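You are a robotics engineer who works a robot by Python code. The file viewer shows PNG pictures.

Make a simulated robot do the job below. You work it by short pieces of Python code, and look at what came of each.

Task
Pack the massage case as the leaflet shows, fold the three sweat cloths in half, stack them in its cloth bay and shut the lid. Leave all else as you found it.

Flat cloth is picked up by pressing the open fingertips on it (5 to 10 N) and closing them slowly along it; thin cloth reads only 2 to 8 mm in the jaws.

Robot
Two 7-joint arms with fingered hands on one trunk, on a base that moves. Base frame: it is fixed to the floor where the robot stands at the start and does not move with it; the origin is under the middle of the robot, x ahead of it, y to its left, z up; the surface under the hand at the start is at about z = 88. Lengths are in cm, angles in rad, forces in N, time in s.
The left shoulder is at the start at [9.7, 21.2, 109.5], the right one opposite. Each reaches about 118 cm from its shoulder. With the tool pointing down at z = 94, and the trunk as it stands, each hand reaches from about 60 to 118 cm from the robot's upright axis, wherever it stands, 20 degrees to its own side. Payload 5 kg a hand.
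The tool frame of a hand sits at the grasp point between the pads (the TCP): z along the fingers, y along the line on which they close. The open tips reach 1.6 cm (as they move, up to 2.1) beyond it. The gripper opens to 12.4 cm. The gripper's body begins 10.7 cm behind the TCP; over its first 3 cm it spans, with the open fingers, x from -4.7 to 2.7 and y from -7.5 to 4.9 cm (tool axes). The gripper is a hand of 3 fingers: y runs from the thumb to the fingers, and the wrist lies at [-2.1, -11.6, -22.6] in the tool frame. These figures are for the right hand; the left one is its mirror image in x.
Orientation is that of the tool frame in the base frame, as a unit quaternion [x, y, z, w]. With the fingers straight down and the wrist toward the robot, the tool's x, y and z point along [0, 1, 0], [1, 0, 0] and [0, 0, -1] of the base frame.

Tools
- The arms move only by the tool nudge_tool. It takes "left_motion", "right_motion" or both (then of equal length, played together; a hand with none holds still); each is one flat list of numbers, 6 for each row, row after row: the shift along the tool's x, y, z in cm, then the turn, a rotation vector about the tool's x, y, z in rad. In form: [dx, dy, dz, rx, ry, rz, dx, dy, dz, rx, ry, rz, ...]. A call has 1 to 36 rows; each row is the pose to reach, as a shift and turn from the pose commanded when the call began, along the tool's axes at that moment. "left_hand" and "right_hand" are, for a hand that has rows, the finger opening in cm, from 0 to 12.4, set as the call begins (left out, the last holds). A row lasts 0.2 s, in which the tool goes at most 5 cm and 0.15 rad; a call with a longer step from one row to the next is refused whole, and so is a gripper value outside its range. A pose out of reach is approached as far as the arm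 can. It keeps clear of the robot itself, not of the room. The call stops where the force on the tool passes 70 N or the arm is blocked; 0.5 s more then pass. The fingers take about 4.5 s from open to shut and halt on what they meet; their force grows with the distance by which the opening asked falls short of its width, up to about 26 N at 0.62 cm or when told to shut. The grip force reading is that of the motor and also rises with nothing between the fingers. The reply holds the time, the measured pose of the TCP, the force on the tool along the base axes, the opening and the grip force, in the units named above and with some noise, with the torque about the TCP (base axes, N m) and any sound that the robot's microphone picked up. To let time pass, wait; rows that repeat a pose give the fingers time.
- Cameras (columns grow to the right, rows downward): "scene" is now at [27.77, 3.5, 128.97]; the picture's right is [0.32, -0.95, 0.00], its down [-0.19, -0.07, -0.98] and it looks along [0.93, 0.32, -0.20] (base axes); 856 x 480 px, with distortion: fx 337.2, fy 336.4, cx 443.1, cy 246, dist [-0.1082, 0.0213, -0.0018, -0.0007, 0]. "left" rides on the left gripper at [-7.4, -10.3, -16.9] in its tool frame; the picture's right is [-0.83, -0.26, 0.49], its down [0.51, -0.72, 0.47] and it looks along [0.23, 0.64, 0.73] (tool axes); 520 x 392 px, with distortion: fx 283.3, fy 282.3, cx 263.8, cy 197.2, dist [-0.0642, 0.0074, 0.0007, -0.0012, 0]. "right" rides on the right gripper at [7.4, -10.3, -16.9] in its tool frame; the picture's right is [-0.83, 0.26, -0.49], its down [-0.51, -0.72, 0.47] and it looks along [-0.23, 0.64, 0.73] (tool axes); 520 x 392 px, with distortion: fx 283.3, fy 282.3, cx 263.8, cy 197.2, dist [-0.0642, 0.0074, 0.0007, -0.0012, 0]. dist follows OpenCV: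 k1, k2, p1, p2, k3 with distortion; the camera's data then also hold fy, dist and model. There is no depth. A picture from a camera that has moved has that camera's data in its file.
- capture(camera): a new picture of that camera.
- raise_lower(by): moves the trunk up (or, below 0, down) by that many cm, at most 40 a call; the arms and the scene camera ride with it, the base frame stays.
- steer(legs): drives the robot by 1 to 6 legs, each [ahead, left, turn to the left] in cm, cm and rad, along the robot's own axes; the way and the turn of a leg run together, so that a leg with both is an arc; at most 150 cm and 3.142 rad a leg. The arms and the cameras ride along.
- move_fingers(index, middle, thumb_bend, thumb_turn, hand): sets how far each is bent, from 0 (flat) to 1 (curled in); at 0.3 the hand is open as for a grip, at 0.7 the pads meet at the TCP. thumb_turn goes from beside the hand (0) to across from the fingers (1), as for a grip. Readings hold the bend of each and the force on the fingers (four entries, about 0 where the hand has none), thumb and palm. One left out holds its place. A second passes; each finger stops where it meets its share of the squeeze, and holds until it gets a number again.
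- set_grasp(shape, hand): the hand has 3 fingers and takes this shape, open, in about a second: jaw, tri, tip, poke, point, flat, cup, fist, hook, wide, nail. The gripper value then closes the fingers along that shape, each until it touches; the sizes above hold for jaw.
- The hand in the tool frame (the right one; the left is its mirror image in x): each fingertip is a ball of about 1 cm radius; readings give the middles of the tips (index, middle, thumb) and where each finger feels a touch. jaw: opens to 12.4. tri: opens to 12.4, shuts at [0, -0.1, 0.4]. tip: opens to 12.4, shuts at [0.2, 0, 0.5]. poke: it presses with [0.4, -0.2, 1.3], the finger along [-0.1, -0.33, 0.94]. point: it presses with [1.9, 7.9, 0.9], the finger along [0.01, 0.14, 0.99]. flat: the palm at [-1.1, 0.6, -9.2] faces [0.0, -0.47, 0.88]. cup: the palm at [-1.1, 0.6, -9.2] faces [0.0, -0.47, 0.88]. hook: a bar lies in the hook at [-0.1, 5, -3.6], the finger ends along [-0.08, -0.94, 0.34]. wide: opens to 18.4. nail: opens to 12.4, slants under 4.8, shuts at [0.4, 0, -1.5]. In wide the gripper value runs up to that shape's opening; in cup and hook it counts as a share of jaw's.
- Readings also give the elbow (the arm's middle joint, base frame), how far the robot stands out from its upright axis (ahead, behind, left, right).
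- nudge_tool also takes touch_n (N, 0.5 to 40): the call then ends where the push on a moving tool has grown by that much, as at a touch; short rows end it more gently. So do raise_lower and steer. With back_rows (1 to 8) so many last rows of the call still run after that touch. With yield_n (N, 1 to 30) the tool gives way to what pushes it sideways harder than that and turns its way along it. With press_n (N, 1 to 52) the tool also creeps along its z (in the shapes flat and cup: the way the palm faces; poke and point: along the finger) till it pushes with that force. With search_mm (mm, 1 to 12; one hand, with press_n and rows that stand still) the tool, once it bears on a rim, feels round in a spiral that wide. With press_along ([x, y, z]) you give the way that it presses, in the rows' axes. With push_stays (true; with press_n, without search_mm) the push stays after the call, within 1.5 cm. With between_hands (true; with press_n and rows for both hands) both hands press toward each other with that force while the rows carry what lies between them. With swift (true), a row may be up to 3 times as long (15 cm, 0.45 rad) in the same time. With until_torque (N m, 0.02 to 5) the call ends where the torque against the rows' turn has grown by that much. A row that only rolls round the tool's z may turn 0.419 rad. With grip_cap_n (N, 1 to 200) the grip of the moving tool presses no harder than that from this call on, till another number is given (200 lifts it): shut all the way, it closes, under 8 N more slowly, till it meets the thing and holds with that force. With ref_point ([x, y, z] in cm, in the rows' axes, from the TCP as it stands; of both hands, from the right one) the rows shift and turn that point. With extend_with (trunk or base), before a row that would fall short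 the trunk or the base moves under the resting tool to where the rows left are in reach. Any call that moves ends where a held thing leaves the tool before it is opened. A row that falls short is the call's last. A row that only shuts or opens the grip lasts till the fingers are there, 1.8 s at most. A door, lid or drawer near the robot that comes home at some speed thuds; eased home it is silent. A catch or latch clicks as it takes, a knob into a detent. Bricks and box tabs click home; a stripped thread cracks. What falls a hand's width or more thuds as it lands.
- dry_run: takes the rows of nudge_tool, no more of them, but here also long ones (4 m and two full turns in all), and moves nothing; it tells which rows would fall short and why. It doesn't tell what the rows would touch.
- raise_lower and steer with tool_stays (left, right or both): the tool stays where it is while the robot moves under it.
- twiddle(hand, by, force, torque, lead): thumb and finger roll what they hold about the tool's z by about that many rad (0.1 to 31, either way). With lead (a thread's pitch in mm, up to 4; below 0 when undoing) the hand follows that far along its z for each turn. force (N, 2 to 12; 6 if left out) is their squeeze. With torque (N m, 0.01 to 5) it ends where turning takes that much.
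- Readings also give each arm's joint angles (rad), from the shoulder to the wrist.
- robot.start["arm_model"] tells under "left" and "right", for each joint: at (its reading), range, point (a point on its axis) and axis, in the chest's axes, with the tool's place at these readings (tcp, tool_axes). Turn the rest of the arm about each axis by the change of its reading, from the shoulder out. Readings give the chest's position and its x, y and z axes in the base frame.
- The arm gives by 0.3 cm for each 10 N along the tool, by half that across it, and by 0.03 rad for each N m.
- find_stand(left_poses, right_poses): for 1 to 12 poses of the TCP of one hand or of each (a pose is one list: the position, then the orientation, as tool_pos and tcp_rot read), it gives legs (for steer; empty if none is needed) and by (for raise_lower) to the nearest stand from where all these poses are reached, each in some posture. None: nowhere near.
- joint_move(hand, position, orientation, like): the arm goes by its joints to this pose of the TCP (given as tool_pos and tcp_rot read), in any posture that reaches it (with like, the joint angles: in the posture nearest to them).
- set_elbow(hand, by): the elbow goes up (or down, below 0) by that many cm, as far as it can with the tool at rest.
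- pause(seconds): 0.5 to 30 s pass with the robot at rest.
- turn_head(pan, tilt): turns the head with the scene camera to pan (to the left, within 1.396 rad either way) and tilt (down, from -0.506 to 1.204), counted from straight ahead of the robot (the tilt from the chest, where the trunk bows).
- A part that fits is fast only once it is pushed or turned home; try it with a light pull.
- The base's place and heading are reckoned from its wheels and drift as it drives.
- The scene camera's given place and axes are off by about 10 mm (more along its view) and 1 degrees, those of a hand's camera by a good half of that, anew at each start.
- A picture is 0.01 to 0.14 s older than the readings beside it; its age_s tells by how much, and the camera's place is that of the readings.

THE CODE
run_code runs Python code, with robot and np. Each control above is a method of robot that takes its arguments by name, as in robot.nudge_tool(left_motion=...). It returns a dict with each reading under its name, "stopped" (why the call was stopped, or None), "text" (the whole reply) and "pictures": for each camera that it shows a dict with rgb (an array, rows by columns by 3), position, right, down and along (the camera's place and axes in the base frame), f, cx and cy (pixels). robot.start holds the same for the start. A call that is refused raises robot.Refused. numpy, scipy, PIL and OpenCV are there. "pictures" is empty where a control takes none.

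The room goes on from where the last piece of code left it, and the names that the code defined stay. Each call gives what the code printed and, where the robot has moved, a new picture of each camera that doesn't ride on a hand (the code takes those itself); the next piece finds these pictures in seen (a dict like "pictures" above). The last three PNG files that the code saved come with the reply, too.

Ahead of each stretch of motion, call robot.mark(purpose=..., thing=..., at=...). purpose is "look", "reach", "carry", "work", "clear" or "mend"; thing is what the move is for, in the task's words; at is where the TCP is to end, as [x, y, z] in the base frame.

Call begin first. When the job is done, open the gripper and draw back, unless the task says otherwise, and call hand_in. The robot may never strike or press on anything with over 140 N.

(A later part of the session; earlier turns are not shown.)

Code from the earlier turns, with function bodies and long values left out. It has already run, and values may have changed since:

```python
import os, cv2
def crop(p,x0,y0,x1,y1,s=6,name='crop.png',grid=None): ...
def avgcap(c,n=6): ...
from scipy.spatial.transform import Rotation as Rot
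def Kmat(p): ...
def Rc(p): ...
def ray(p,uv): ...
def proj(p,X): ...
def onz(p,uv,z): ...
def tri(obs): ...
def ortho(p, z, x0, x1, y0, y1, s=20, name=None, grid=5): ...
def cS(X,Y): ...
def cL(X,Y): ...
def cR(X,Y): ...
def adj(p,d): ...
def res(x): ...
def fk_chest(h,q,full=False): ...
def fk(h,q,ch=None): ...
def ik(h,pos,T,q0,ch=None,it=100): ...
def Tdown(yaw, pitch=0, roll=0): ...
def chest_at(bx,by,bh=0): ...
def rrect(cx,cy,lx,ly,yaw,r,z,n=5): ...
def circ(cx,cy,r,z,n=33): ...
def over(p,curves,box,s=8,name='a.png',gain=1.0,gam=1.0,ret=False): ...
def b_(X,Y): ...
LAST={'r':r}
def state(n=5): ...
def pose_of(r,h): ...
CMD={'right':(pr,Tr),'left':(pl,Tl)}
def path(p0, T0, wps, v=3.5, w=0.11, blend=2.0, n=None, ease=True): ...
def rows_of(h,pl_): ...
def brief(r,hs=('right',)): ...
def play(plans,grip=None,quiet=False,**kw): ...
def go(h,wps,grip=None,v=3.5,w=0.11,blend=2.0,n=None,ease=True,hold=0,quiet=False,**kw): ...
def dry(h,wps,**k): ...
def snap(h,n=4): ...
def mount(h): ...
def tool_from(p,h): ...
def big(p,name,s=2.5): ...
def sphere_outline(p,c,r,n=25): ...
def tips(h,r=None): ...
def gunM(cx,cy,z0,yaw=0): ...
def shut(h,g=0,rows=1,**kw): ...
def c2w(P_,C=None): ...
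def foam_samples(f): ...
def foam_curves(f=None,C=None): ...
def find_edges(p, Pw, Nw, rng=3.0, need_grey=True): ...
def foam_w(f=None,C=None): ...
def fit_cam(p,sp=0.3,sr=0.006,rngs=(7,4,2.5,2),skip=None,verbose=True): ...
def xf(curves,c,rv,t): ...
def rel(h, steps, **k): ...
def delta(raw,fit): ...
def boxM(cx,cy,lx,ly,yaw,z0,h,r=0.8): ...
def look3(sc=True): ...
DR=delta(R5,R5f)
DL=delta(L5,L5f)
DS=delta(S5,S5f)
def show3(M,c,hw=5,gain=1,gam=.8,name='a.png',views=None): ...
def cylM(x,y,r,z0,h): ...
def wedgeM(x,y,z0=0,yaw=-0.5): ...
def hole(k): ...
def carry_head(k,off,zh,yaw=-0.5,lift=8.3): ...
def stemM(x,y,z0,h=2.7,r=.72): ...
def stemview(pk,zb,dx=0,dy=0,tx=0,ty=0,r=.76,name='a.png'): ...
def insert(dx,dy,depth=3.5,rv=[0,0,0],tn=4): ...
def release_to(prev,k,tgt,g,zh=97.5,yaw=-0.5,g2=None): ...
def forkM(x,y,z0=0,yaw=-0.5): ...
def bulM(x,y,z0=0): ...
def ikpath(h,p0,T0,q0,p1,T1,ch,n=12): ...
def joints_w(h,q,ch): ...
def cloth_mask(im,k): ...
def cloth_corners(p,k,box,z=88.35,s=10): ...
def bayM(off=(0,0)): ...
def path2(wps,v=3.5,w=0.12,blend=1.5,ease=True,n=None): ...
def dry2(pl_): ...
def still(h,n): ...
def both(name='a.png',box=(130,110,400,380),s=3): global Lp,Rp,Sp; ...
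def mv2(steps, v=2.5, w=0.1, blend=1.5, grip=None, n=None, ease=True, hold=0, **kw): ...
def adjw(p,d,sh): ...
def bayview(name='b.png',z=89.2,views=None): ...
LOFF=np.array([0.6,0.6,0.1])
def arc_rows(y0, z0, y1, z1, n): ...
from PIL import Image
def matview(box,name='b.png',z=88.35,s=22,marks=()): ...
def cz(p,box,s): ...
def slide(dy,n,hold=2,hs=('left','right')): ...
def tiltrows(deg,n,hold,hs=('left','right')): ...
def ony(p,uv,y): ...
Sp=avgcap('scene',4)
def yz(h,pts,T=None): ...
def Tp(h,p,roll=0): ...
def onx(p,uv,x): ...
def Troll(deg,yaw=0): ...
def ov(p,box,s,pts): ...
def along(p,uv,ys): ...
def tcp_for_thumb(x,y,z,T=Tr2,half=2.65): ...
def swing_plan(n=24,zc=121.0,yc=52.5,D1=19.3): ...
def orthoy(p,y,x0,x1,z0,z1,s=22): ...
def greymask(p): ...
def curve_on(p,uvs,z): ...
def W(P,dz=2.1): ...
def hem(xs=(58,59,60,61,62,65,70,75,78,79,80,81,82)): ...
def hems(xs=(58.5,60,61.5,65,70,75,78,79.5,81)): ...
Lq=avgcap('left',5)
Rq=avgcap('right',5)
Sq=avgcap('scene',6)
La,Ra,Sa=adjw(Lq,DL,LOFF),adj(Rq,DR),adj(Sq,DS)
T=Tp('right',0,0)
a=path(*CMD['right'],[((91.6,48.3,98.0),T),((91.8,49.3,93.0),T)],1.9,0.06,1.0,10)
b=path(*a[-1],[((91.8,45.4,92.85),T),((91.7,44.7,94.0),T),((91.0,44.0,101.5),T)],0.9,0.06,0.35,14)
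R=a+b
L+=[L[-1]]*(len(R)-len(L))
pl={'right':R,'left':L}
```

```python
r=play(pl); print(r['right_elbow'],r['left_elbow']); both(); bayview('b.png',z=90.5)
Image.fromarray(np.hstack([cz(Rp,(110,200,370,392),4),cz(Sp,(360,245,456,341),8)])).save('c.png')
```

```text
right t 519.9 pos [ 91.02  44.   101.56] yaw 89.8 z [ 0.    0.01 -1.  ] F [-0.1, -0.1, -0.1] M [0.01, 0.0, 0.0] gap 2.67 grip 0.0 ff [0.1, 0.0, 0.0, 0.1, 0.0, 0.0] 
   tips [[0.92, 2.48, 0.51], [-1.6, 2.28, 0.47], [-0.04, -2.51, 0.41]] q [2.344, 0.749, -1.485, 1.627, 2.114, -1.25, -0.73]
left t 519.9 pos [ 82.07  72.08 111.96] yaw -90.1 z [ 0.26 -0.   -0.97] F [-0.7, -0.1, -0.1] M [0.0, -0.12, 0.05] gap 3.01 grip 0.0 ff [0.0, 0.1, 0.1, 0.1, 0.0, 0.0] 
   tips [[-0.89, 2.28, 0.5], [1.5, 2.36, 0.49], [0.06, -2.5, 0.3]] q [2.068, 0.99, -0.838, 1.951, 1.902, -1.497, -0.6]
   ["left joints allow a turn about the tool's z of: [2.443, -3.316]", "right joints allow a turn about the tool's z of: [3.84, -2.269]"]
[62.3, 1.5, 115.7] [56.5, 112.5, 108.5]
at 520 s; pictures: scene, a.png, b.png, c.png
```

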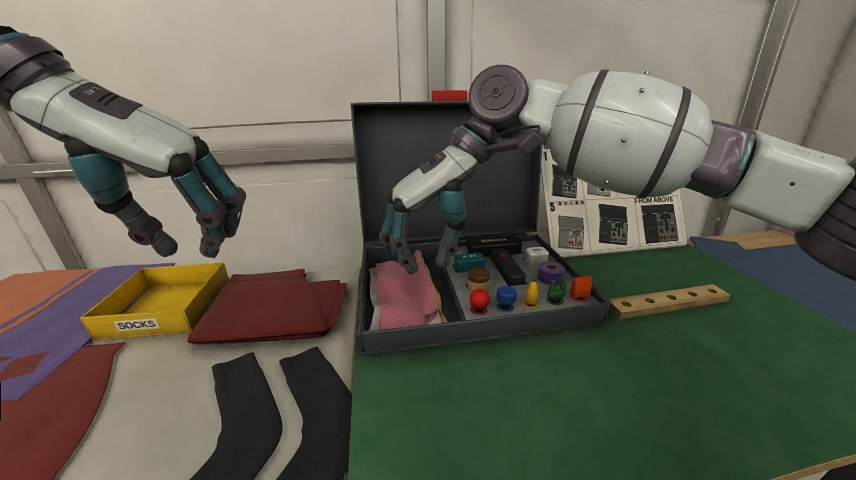

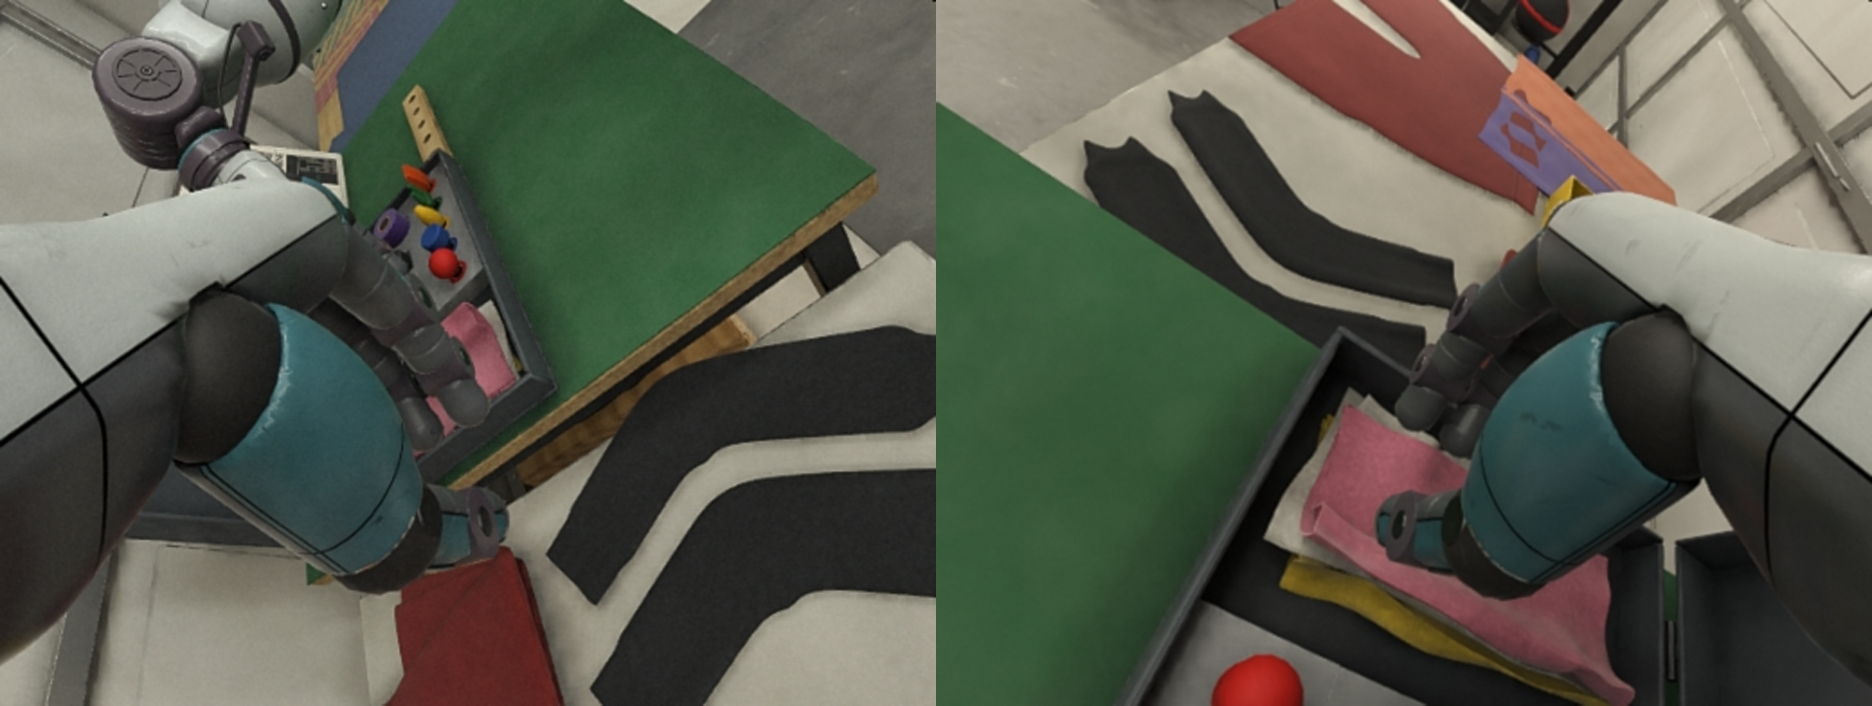

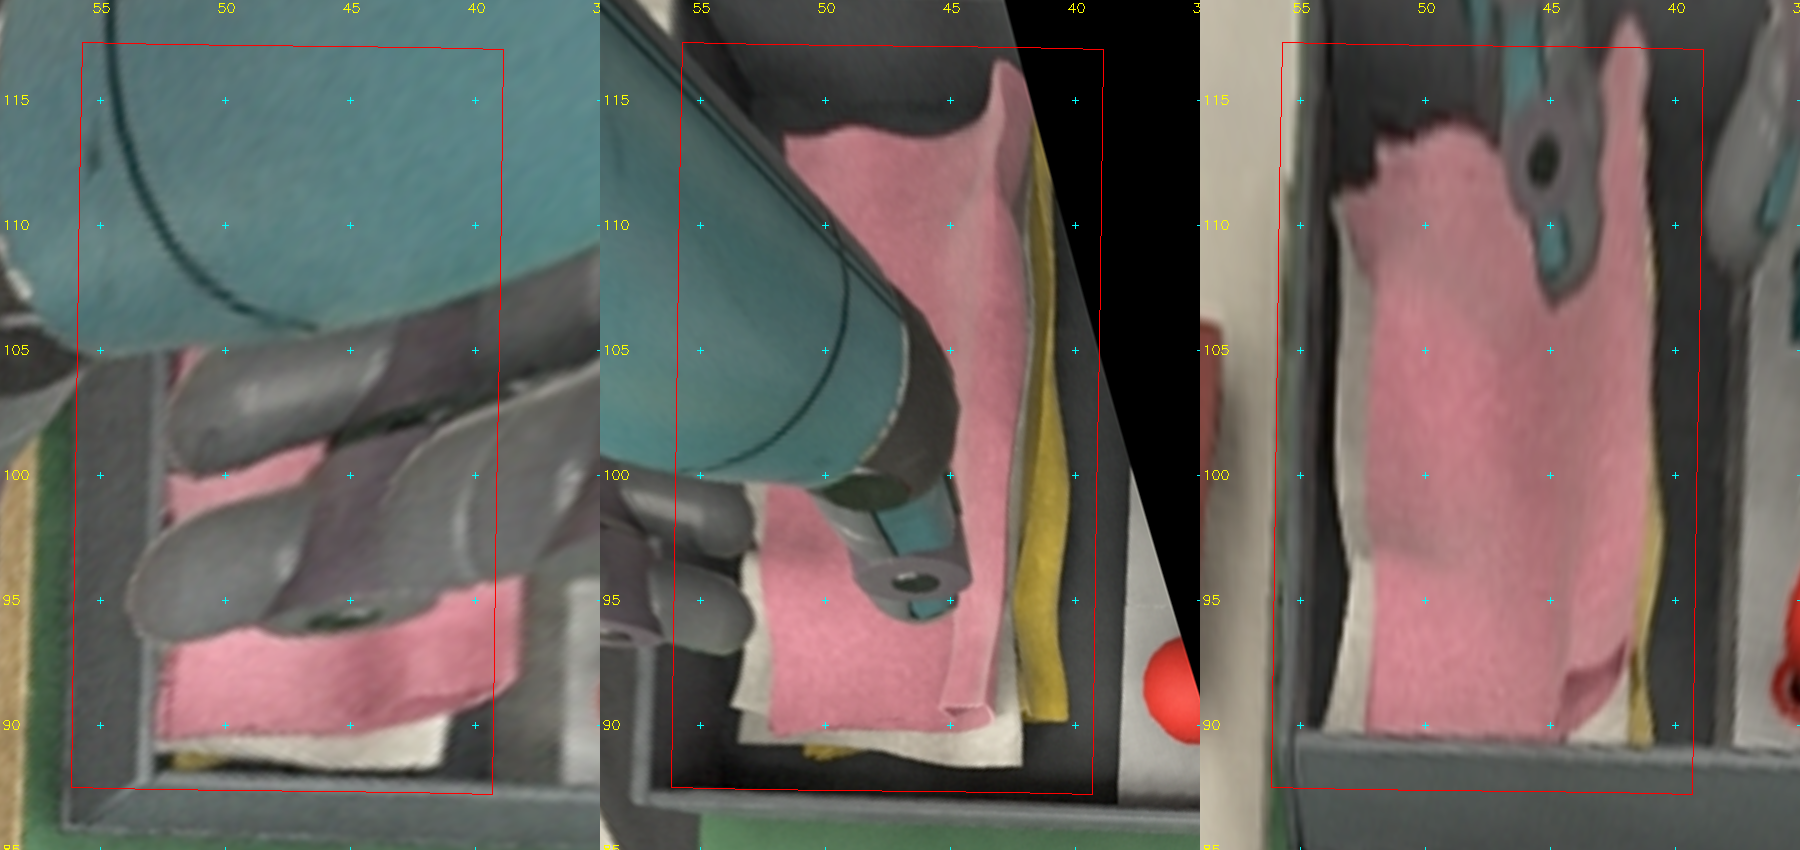

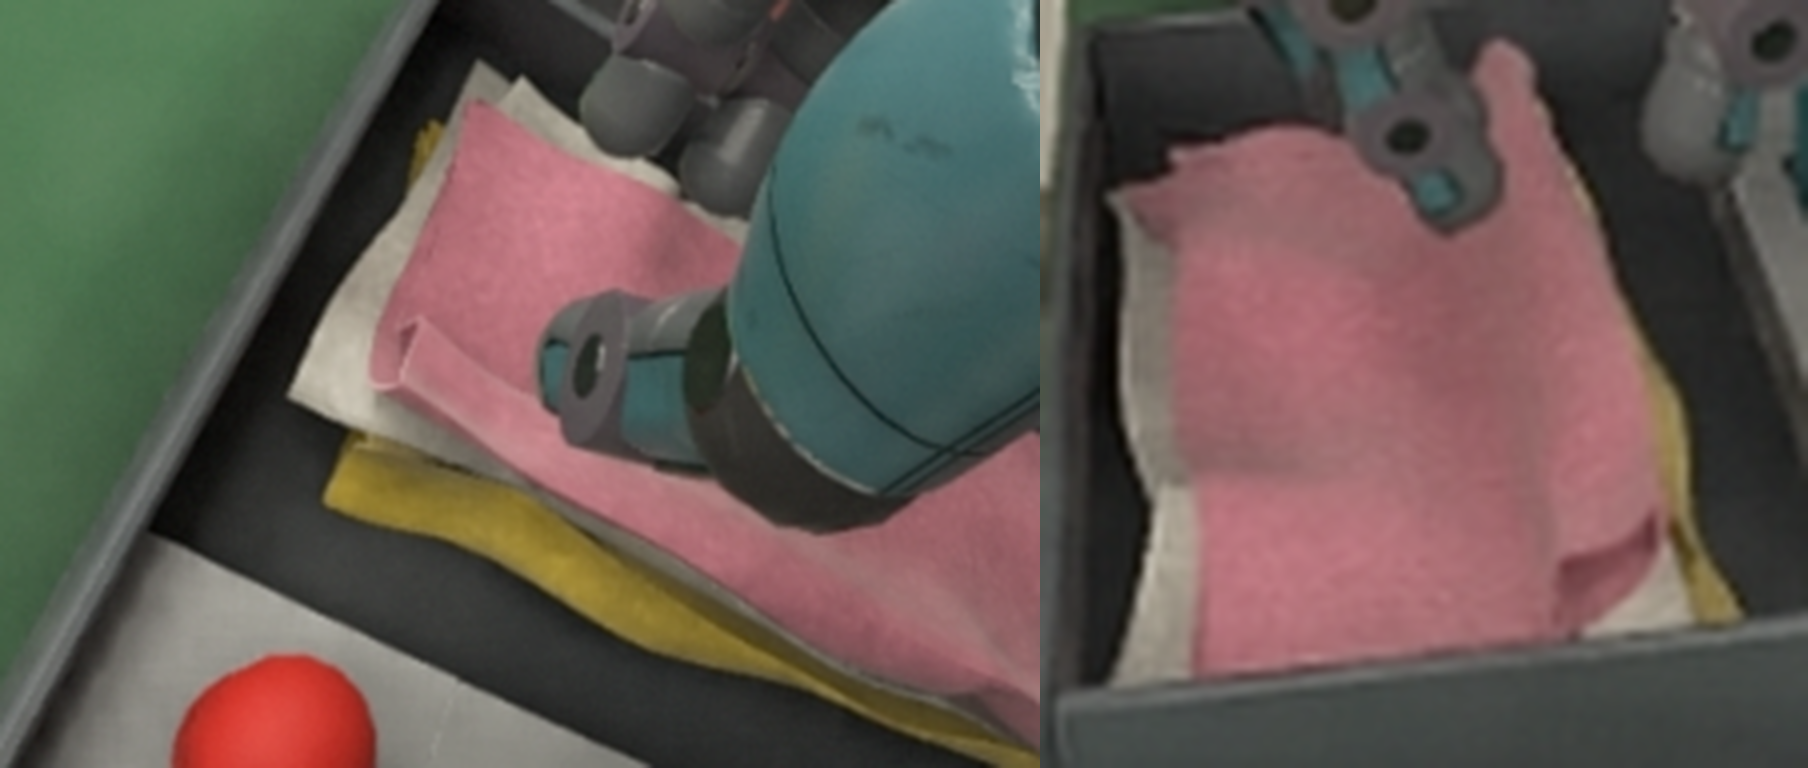

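```python
Sa=adj(Sp,DS)
print(onz(Sa,(686,247),88.2).round(1),onz(Sa,(352,268),88.2).round(1))
Tl=lambda th:Tdown(0,th)
print(Tl(20).round(2))
wps=[((99,38,118),Tdown(45,10)),((112.5,32.8,131.0),Tl(12))]
pl={'right':path(*CMD['right'],wps,3.5,0.13,3)}; dry2(pl)
H=np.array([117.8,32.8,93.0])
def lidpt(a,u,v): a=np.radians(a); return H+u*np.array([-np.cos(a),0,np.sin(a)])+v*np.array([np.sin(a),0,np.cos(a)])
rows=[pl['right'][-1],(lidpt(96,36,1.5),Tl(6))]+[(lidpt(a,33,1.5),Tl(th)) for a,th in ((96,6),(85,8),(75,15),(60,30),(45,40),(30,47),(15,50),(0,52))]
dry2({'right':rows})
```

```text
[107.9 -31.5  88.2] [116.4  57.6  88.2]
[[ 0.    0.94  0.34]
 [ 1.    0.    0.  ]
 [ 0.    0.34 -0.94]]
15 every row is in reach
right fingertips at the last pose, as now bent (base frame): [[115.0, 33.8, 131.0], [114.9, 31.3, 130.9], [110.2, 32.9, 130.1]]
10 right hand would fall short: row 10 (row 10: joint 4 at its end (1 is at the shoulder); short by 6.5 cm and 0.035 rad; another posture of the arm reaches the last pose; with extend_with the robot looks for a place from which the rows are in reach)
right fingertips at the last pose, as now bent (base frame): [[86.6, 33.6, 96.1], [86.5, 31.1, 96.0], [83.5, 32.7, 92.3]]
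at 520 s; pictures: scene
```

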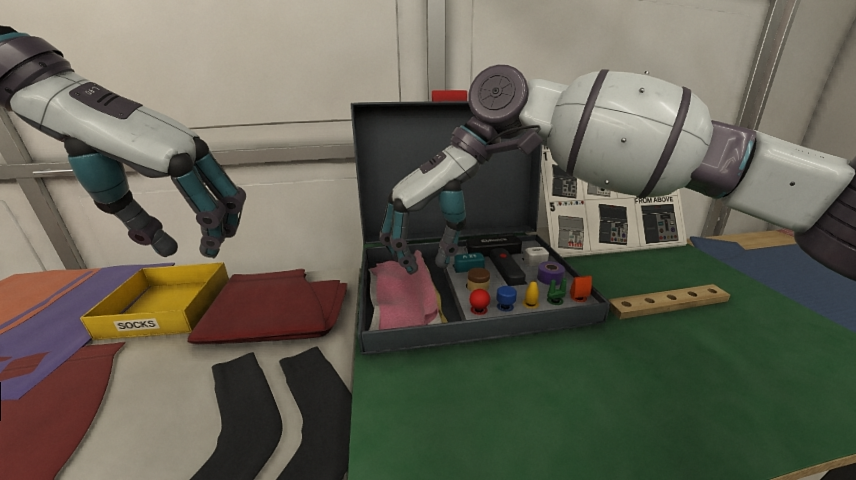

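```python
rows=[pl['right'][-1],(lidpt(96,36,1.5),Tl(6))]+[(lidpt(a,33,1.5),Tdown(yw,th)) for a,th,yw in ((96,6,0),(85,8,0),(75,15,0),(60,28,5),(45,37,14),(30,44,24),(15,48,32),(0,50,36))]
dry2({'right':rows})
robot.mark(purpose='reach',thing='lid',at=[122.5,32.8,125.8])
wps=[((99,38,118),Tdown(45,10)),((114.0,32.8,131.0),Tl(10))]
r=go('right',wps,grip=3.4,v=3.5,w=0.13,blend=3); print(r['right_elbow'])
both()
Image.fromarray(cv2.resize(Sp['rgb'],None,fx=2,fy=2,interpolation=cv2.INTER_CUBIC)).save('b.png')
```

```text
10 every row is in reach
right fingertips at the last pose, as now bent (base frame): [[85.8, 34.6, 96.0], [87.2, 32.5, 96.0], [83.7, 32.0, 92.4]]
right t 523.4 pos [114.02  32.93 130.97] yaw 0.1 z [ 0.17 -0.   -0.99] F [0.0, 0.2, -0.1] M [-0.03, -0.03, -0.02] gap 3.24 grip 0.1 ff [0.1, 0.0, 0.0, 0.0, 0.1, 0.0] 
   tips [[0.91, 2.53, 0.55], [-1.57, 2.64, 0.48], [-0.07, -2.85, 0.4]] q [2.709, 0.487, -1.578, 1.023, 1.435, -1.304, 0.534]
   ["right joints allow a turn about the tool's z of: [1.396, -1.047]"]
[63.71, 12.18, 131.8]
at 523 s; pictures: scene, a.png, b.png
```

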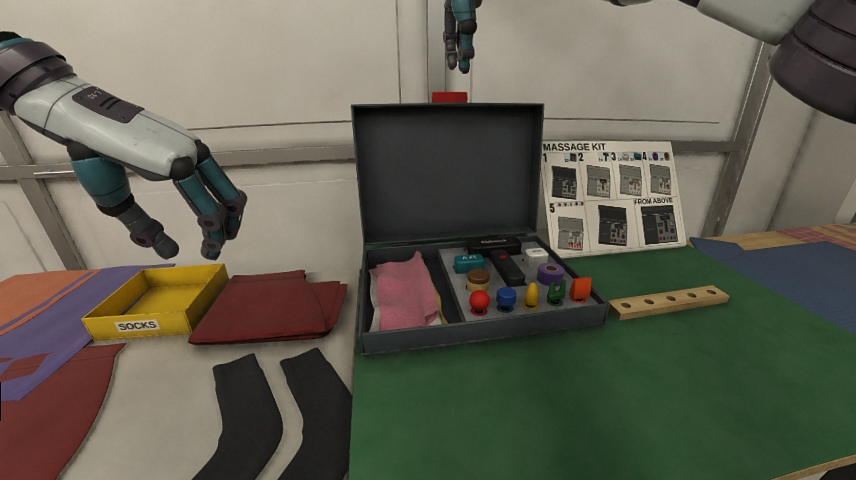

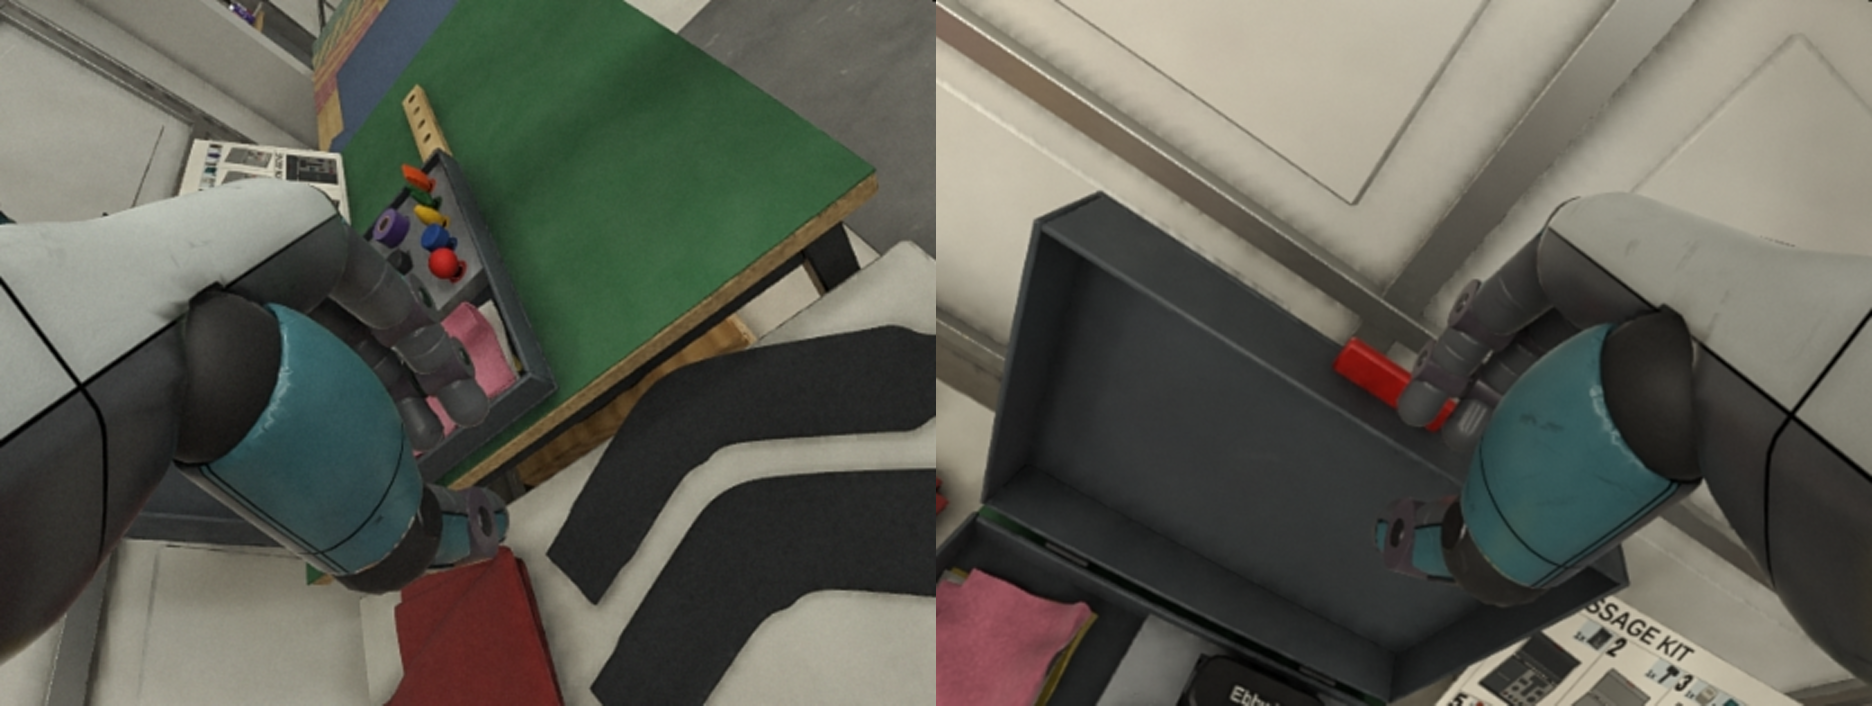

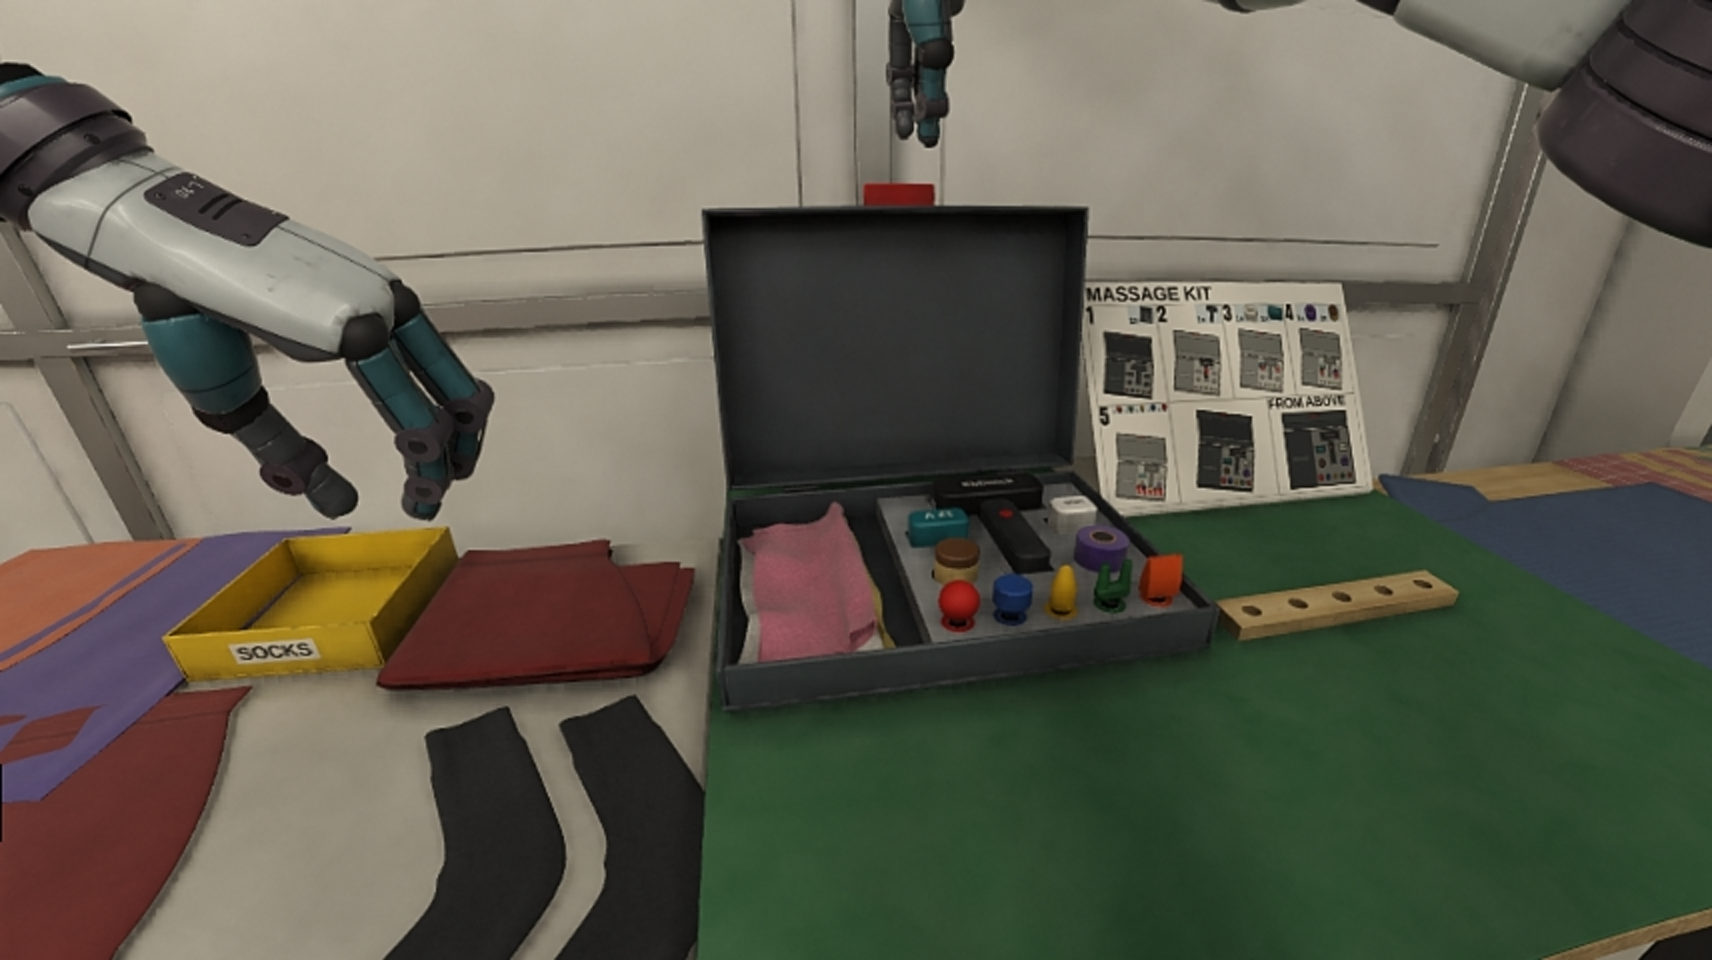

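```python
Rq=avgcap('right',5); Sq=avgcap('scene',5); Ra,Sa=adj(Rq,DR),adj(Sq,DS)
def cz2(p,box,s):
    im=p['rgb'][box[1]:box[3],box[0]:box[2]]
    im=np.clip(255*1.5*(im/255.)**.75,0,255).astype(np.uint8)
    return cv2.resize(im,None,fx=s,fy=s,interpolation=cv2.INTER_LANCZOS4)
Image.fromarray(np.hstack([cz2(Rq,(40,95,120,175),10),cz2(Rq,(210,175,300,255),10)])).save('c.png')
Image.fromarray(np.hstack([cz2(Rq,(0,260,120,360),8),cz2(Sq,(345,225,395,275),16)])).save('d.png')
print('top left rim',tri([(Ra,((1036-936)/1.8,219/1.8)),(Sa,(351.2,104.5))]))
print('top right rim',tri([(Ra,((1629-936)/1.8,583/1.8)),(Sa,(544,104))]))
```

```text
top left rim (array([121.53,  54.05, 124.14]), [array([-0.1, -0.2]), array([0.1, 0. ])])
top right rim (array([120.04,  11.17, 123.84]), [array([1.9, 0.8]), array([-0.9,  0.6])])
at 523 s; pictures: c.png, d.png
```

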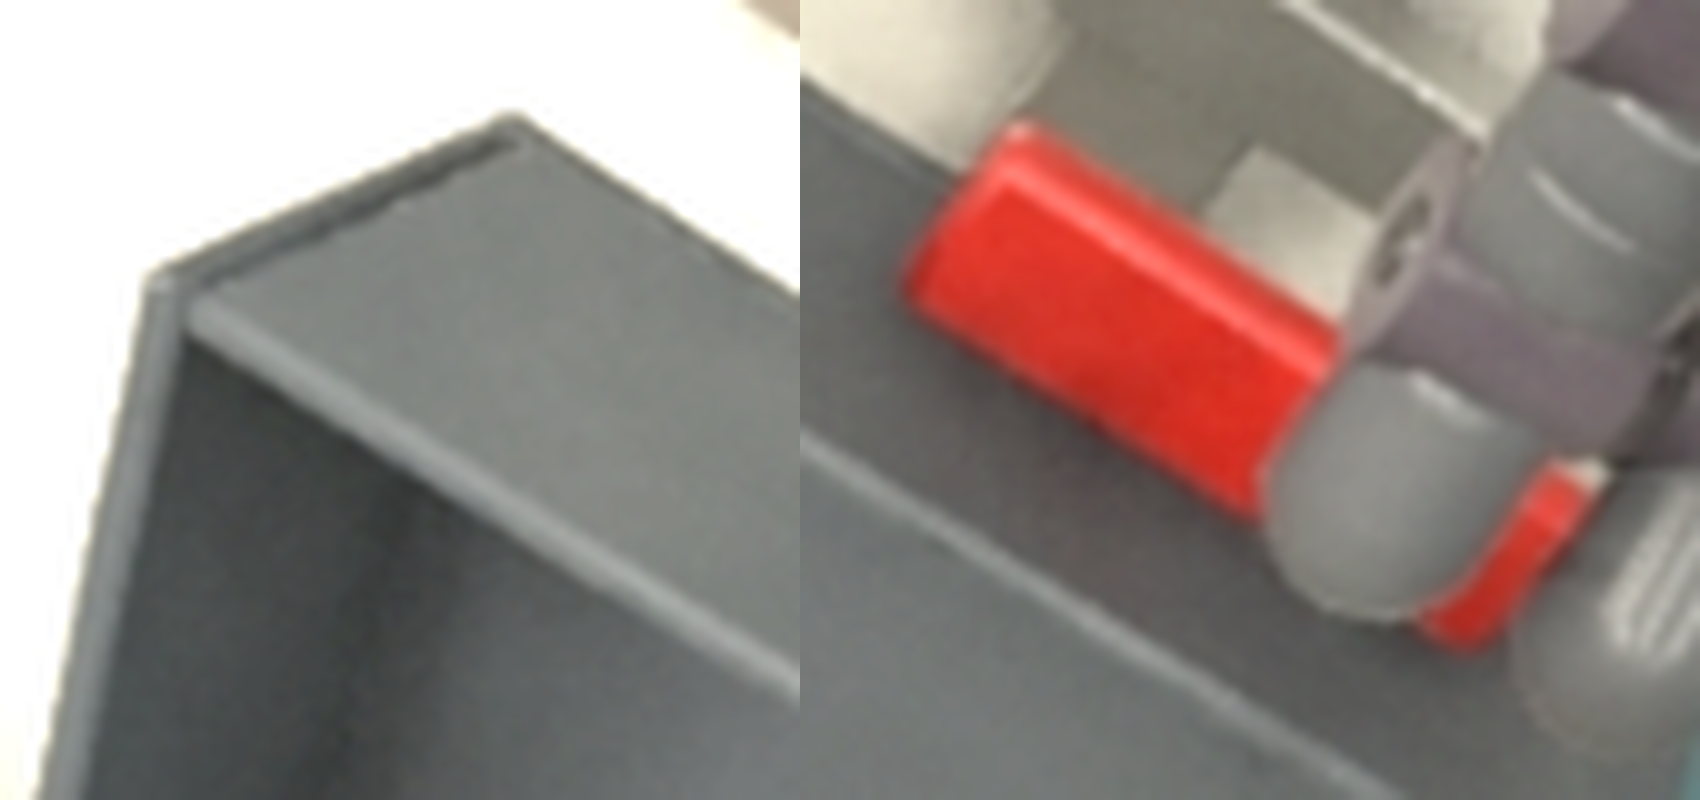

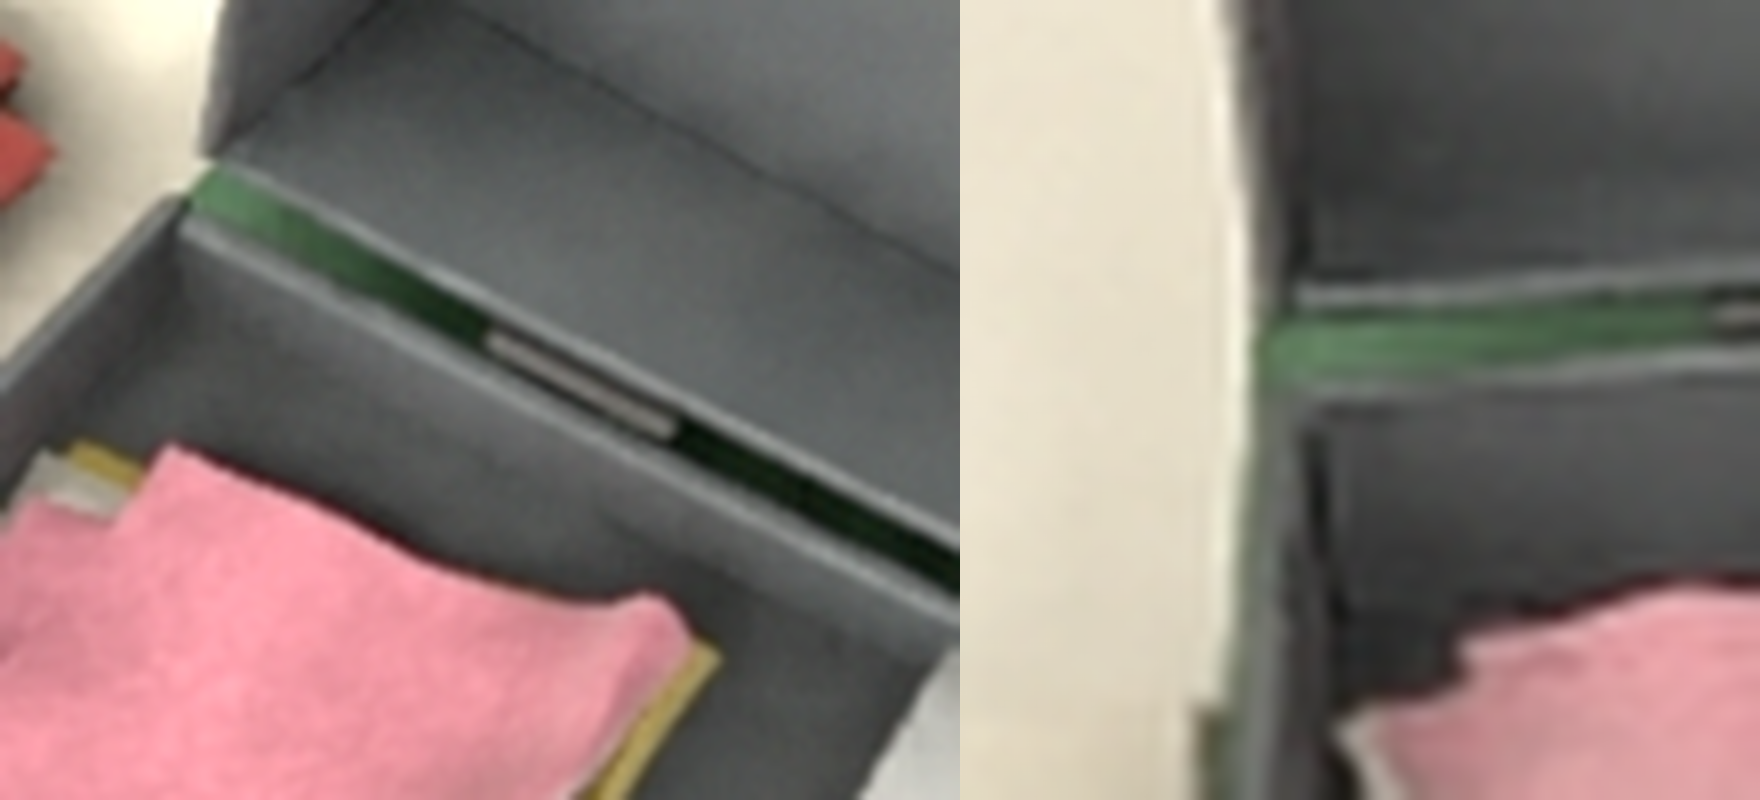

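```python
print('pin left end',tri([(Ra,(490/8,260+340/8)),(Sa,(345+(1708-960)/16,225+313/16))]))
print('lid bottom-left',tri([(Ra,(205/8,260+155/8)),(Sa,(345+(1260-960)/16,225+315/16))]))
print('base back-left',tri([(Ra,(172/8,260+197/8)),(Sa,(345+(1262-960)/16,225+385/16))]))
# lid top face plane
A=np.array([121.53,54.05,124.14]); ey=np.array([0.03,1,0]); ey/=np.linalg.norm(ey)
eu=np.array([0.1045,0,0.9945]); eu-=ey*(eu@ey); eu/=np.linalg.norm(eu); ev=np.cross(ey,eu)
def onpl(p,uv,P0,n):
    d=ray(p,uv); return p['position']+d*((P0-p['position'])@n)/(d@n)
def loc(P): return np.array([(P-A)@eu,(P-A)@ev,P[1]]).round(2)
print('ev',ev.round(3))
for nm,uv in (('rim L',(40+15,95+28.5)),('back L',(40+51.5,95+11.3)),('rim mid1',(210,175+43)),('rim mid2',(210+60,175+79.5)),('back mid',(210,175+7.3)),('tab base L',(210+11,175+29.5)),('tab base R',(210+67,175+65.5)),('tab base L back',(210+12,175+24))):
    P=onpl(Ra,uv,A,eu); print(nm,P.round(2),loc(P))
print('tab top front L',tri([(Ra,(210+20,175+17.5)),(Sa,(432,91.8))]))
print('tab top back L',onz(Ra,(210+22,175+11.5),126.3).round(2),'front',onz(Ra,(210+20,175+17.5),126.3).round(2),'R',onz(Ra,(210+79.5,175+49),126.3).round(2))
for uv in ((362,335.5),(608,302.5)): print(onz(Sa,uv,92.8).round(2))
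La=adjw(Lp,DL,LOFF)
print('front-left top',tri([(La,(556/1.8,382/1.8)),(Sa,(362,335.5))]),'front-right top',tri([(La,(441/1.8,151/1.8)),(Sa,(608,302.5))]))
```

```text
pin left end (array([117.45,  47.9 ,  93.11]), [array([0.3, 0.3]), array([-0.3, -0. ])])
lid bottom-left (array([118.19,  54.32,  93.38]), [array([-0., -0.]), array([0., 0.])])
base back-left (array([117.5 ,  54.42,  92.59]), [array([0.2, 0.1]), array([-0.1, -0. ])])
ev [ 0.99 -0.03 -0.1 ]
rim L [121.26  53.89 124.17] [-0.   -0.27 53.89]
back L [126.63  53.77 123.6 ] [-0.    5.13 53.77]
rim mid1 [120.76  36.97 124.17] [ 0.   -0.26 36.97]
rim mid2 [120.46  29.43 124.17] [-0.   -0.33 29.43]
back mid [126.03  38.65 123.62] [ 0.    4.99 38.65]
tab base L [123.55  36.45 123.87] [ 0.    2.56 36.45]
tab base R [123.1   28.77 123.9 ] [-0.    2.34 28.77]
tab base L back [124.49  36.59 123.77] [-0.    3.51 36.59]
tab top front L (array([123.23,  36.56, 126.38]), [array([-0.1, -0.1]), array([0.1, 0. ])])
tab top back L [124.32  36.59 126.3 ] front [123.32  36.53 126.3 ] R [123.98  28.86 126.3 ]
[86.17 54.94 92.8 ]
[85.27 12.58 92.8 ]
front-left top (array([86.22, 55.6 , 91.5 ]), [array([-6.9, -1.7]), array([-3.4,  6.9])]) front-right top (array([85.24, 12.59, 92.43]), [array([-1.2, -0.4]), array([-0.4,  1.8])])
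at 523 s; pictures: none, as the robot has not moved
```

```python
H=np.array([117.4,32.7,92.85]); psi=-0.025; Rz_=Rot.from_euler('z',psi).as_matrix()
def lidpt(a,u,v,y=0): a=np.radians(a); return H+Rz_@(u*np.array([-np.cos(a),0,np.sin(a)])+v*np.array([np.sin(a),0,np.cos(a)])+[0,y,0])
def lidT(th,yw=0): return Tdown(yw+np.degrees(psi),th)
def tcp_mid(a,u,v,th,yw=0):
    T=lidT(th,yw); return (lidpt(a,u,v,0.3)-T@np.array([0,-0.05,0.47]),T)
print(lidpt(95.8,31.4,0).round(2),lidpt(95.8,33.8,2.45).round(2),lidpt(95.8,33.8,3.5).round(2))
g=tcp_mid(95.8,33.15,2.95,5); up=(g[0]+np.array([-0.3,0,3.0]),g[1]); print(g[0])
pl={'right':path(*CMD['right'],[up,g],1.6,0.05,0.8)}; dry2(pl)
r=play(pl); print(tips('right').round(2))
both()
Image.fromarray(np.hstack([cz2(Rp,(170,170,330,330),6),cz2(Sp,(410,50,490,130),12)])).save('c.png')
```

```text
[120.57  32.62 124.09] [123.25  32.55 126.23] [124.3   32.53 126.12]
[123.7   32.84 126.  ]
10 right hand would fall short: row 7, 8 (row 7: the arm is stretched; short by 0.5 cm and 0.0 rad; another posture of the arm reaches the last pose; with extend_with the robot looks for a place from which the rows are in reach)
right fingertips at the last pose, as now bent (base frame): [[126.4, 33.6, 125.8], [126.3, 31.1, 125.8], [121.0, 32.8, 125.4]]
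right t 525.3 pos [122.53  32.73 128.93] yaw -1.2 z [ 0.1 -0.  -1. ] F [0.5, 0.5, -0.5] M [-0.08, 0.01, -0.05] gap 3.24 grip 0.0 ff [0.0, 0.0, 0.0, 0.1, 0.1, 0.1] 
   tips [[0.91, 2.53, 0.55], [-1.57, 2.64, 0.48], [-0.07, -2.85, 0.4]] q [2.649, 0.07, -1.644, 0.162, 1.618, -1.279, 0.093]
   ['right hand out of reach, approached as far as the arm can: row 7 (row 7: the arm is stretched; short by 0.5 cm and 0.0 rad)', "right joints allow a turn about the tool's z of: [0.349, 0.0]"]
[[125.12  33.59 128.62]
 [125.17  31.1  128.7 ]
 [119.73  32.72 128.26]]
at 525 s; pictures: scene, a.png, c.png
```

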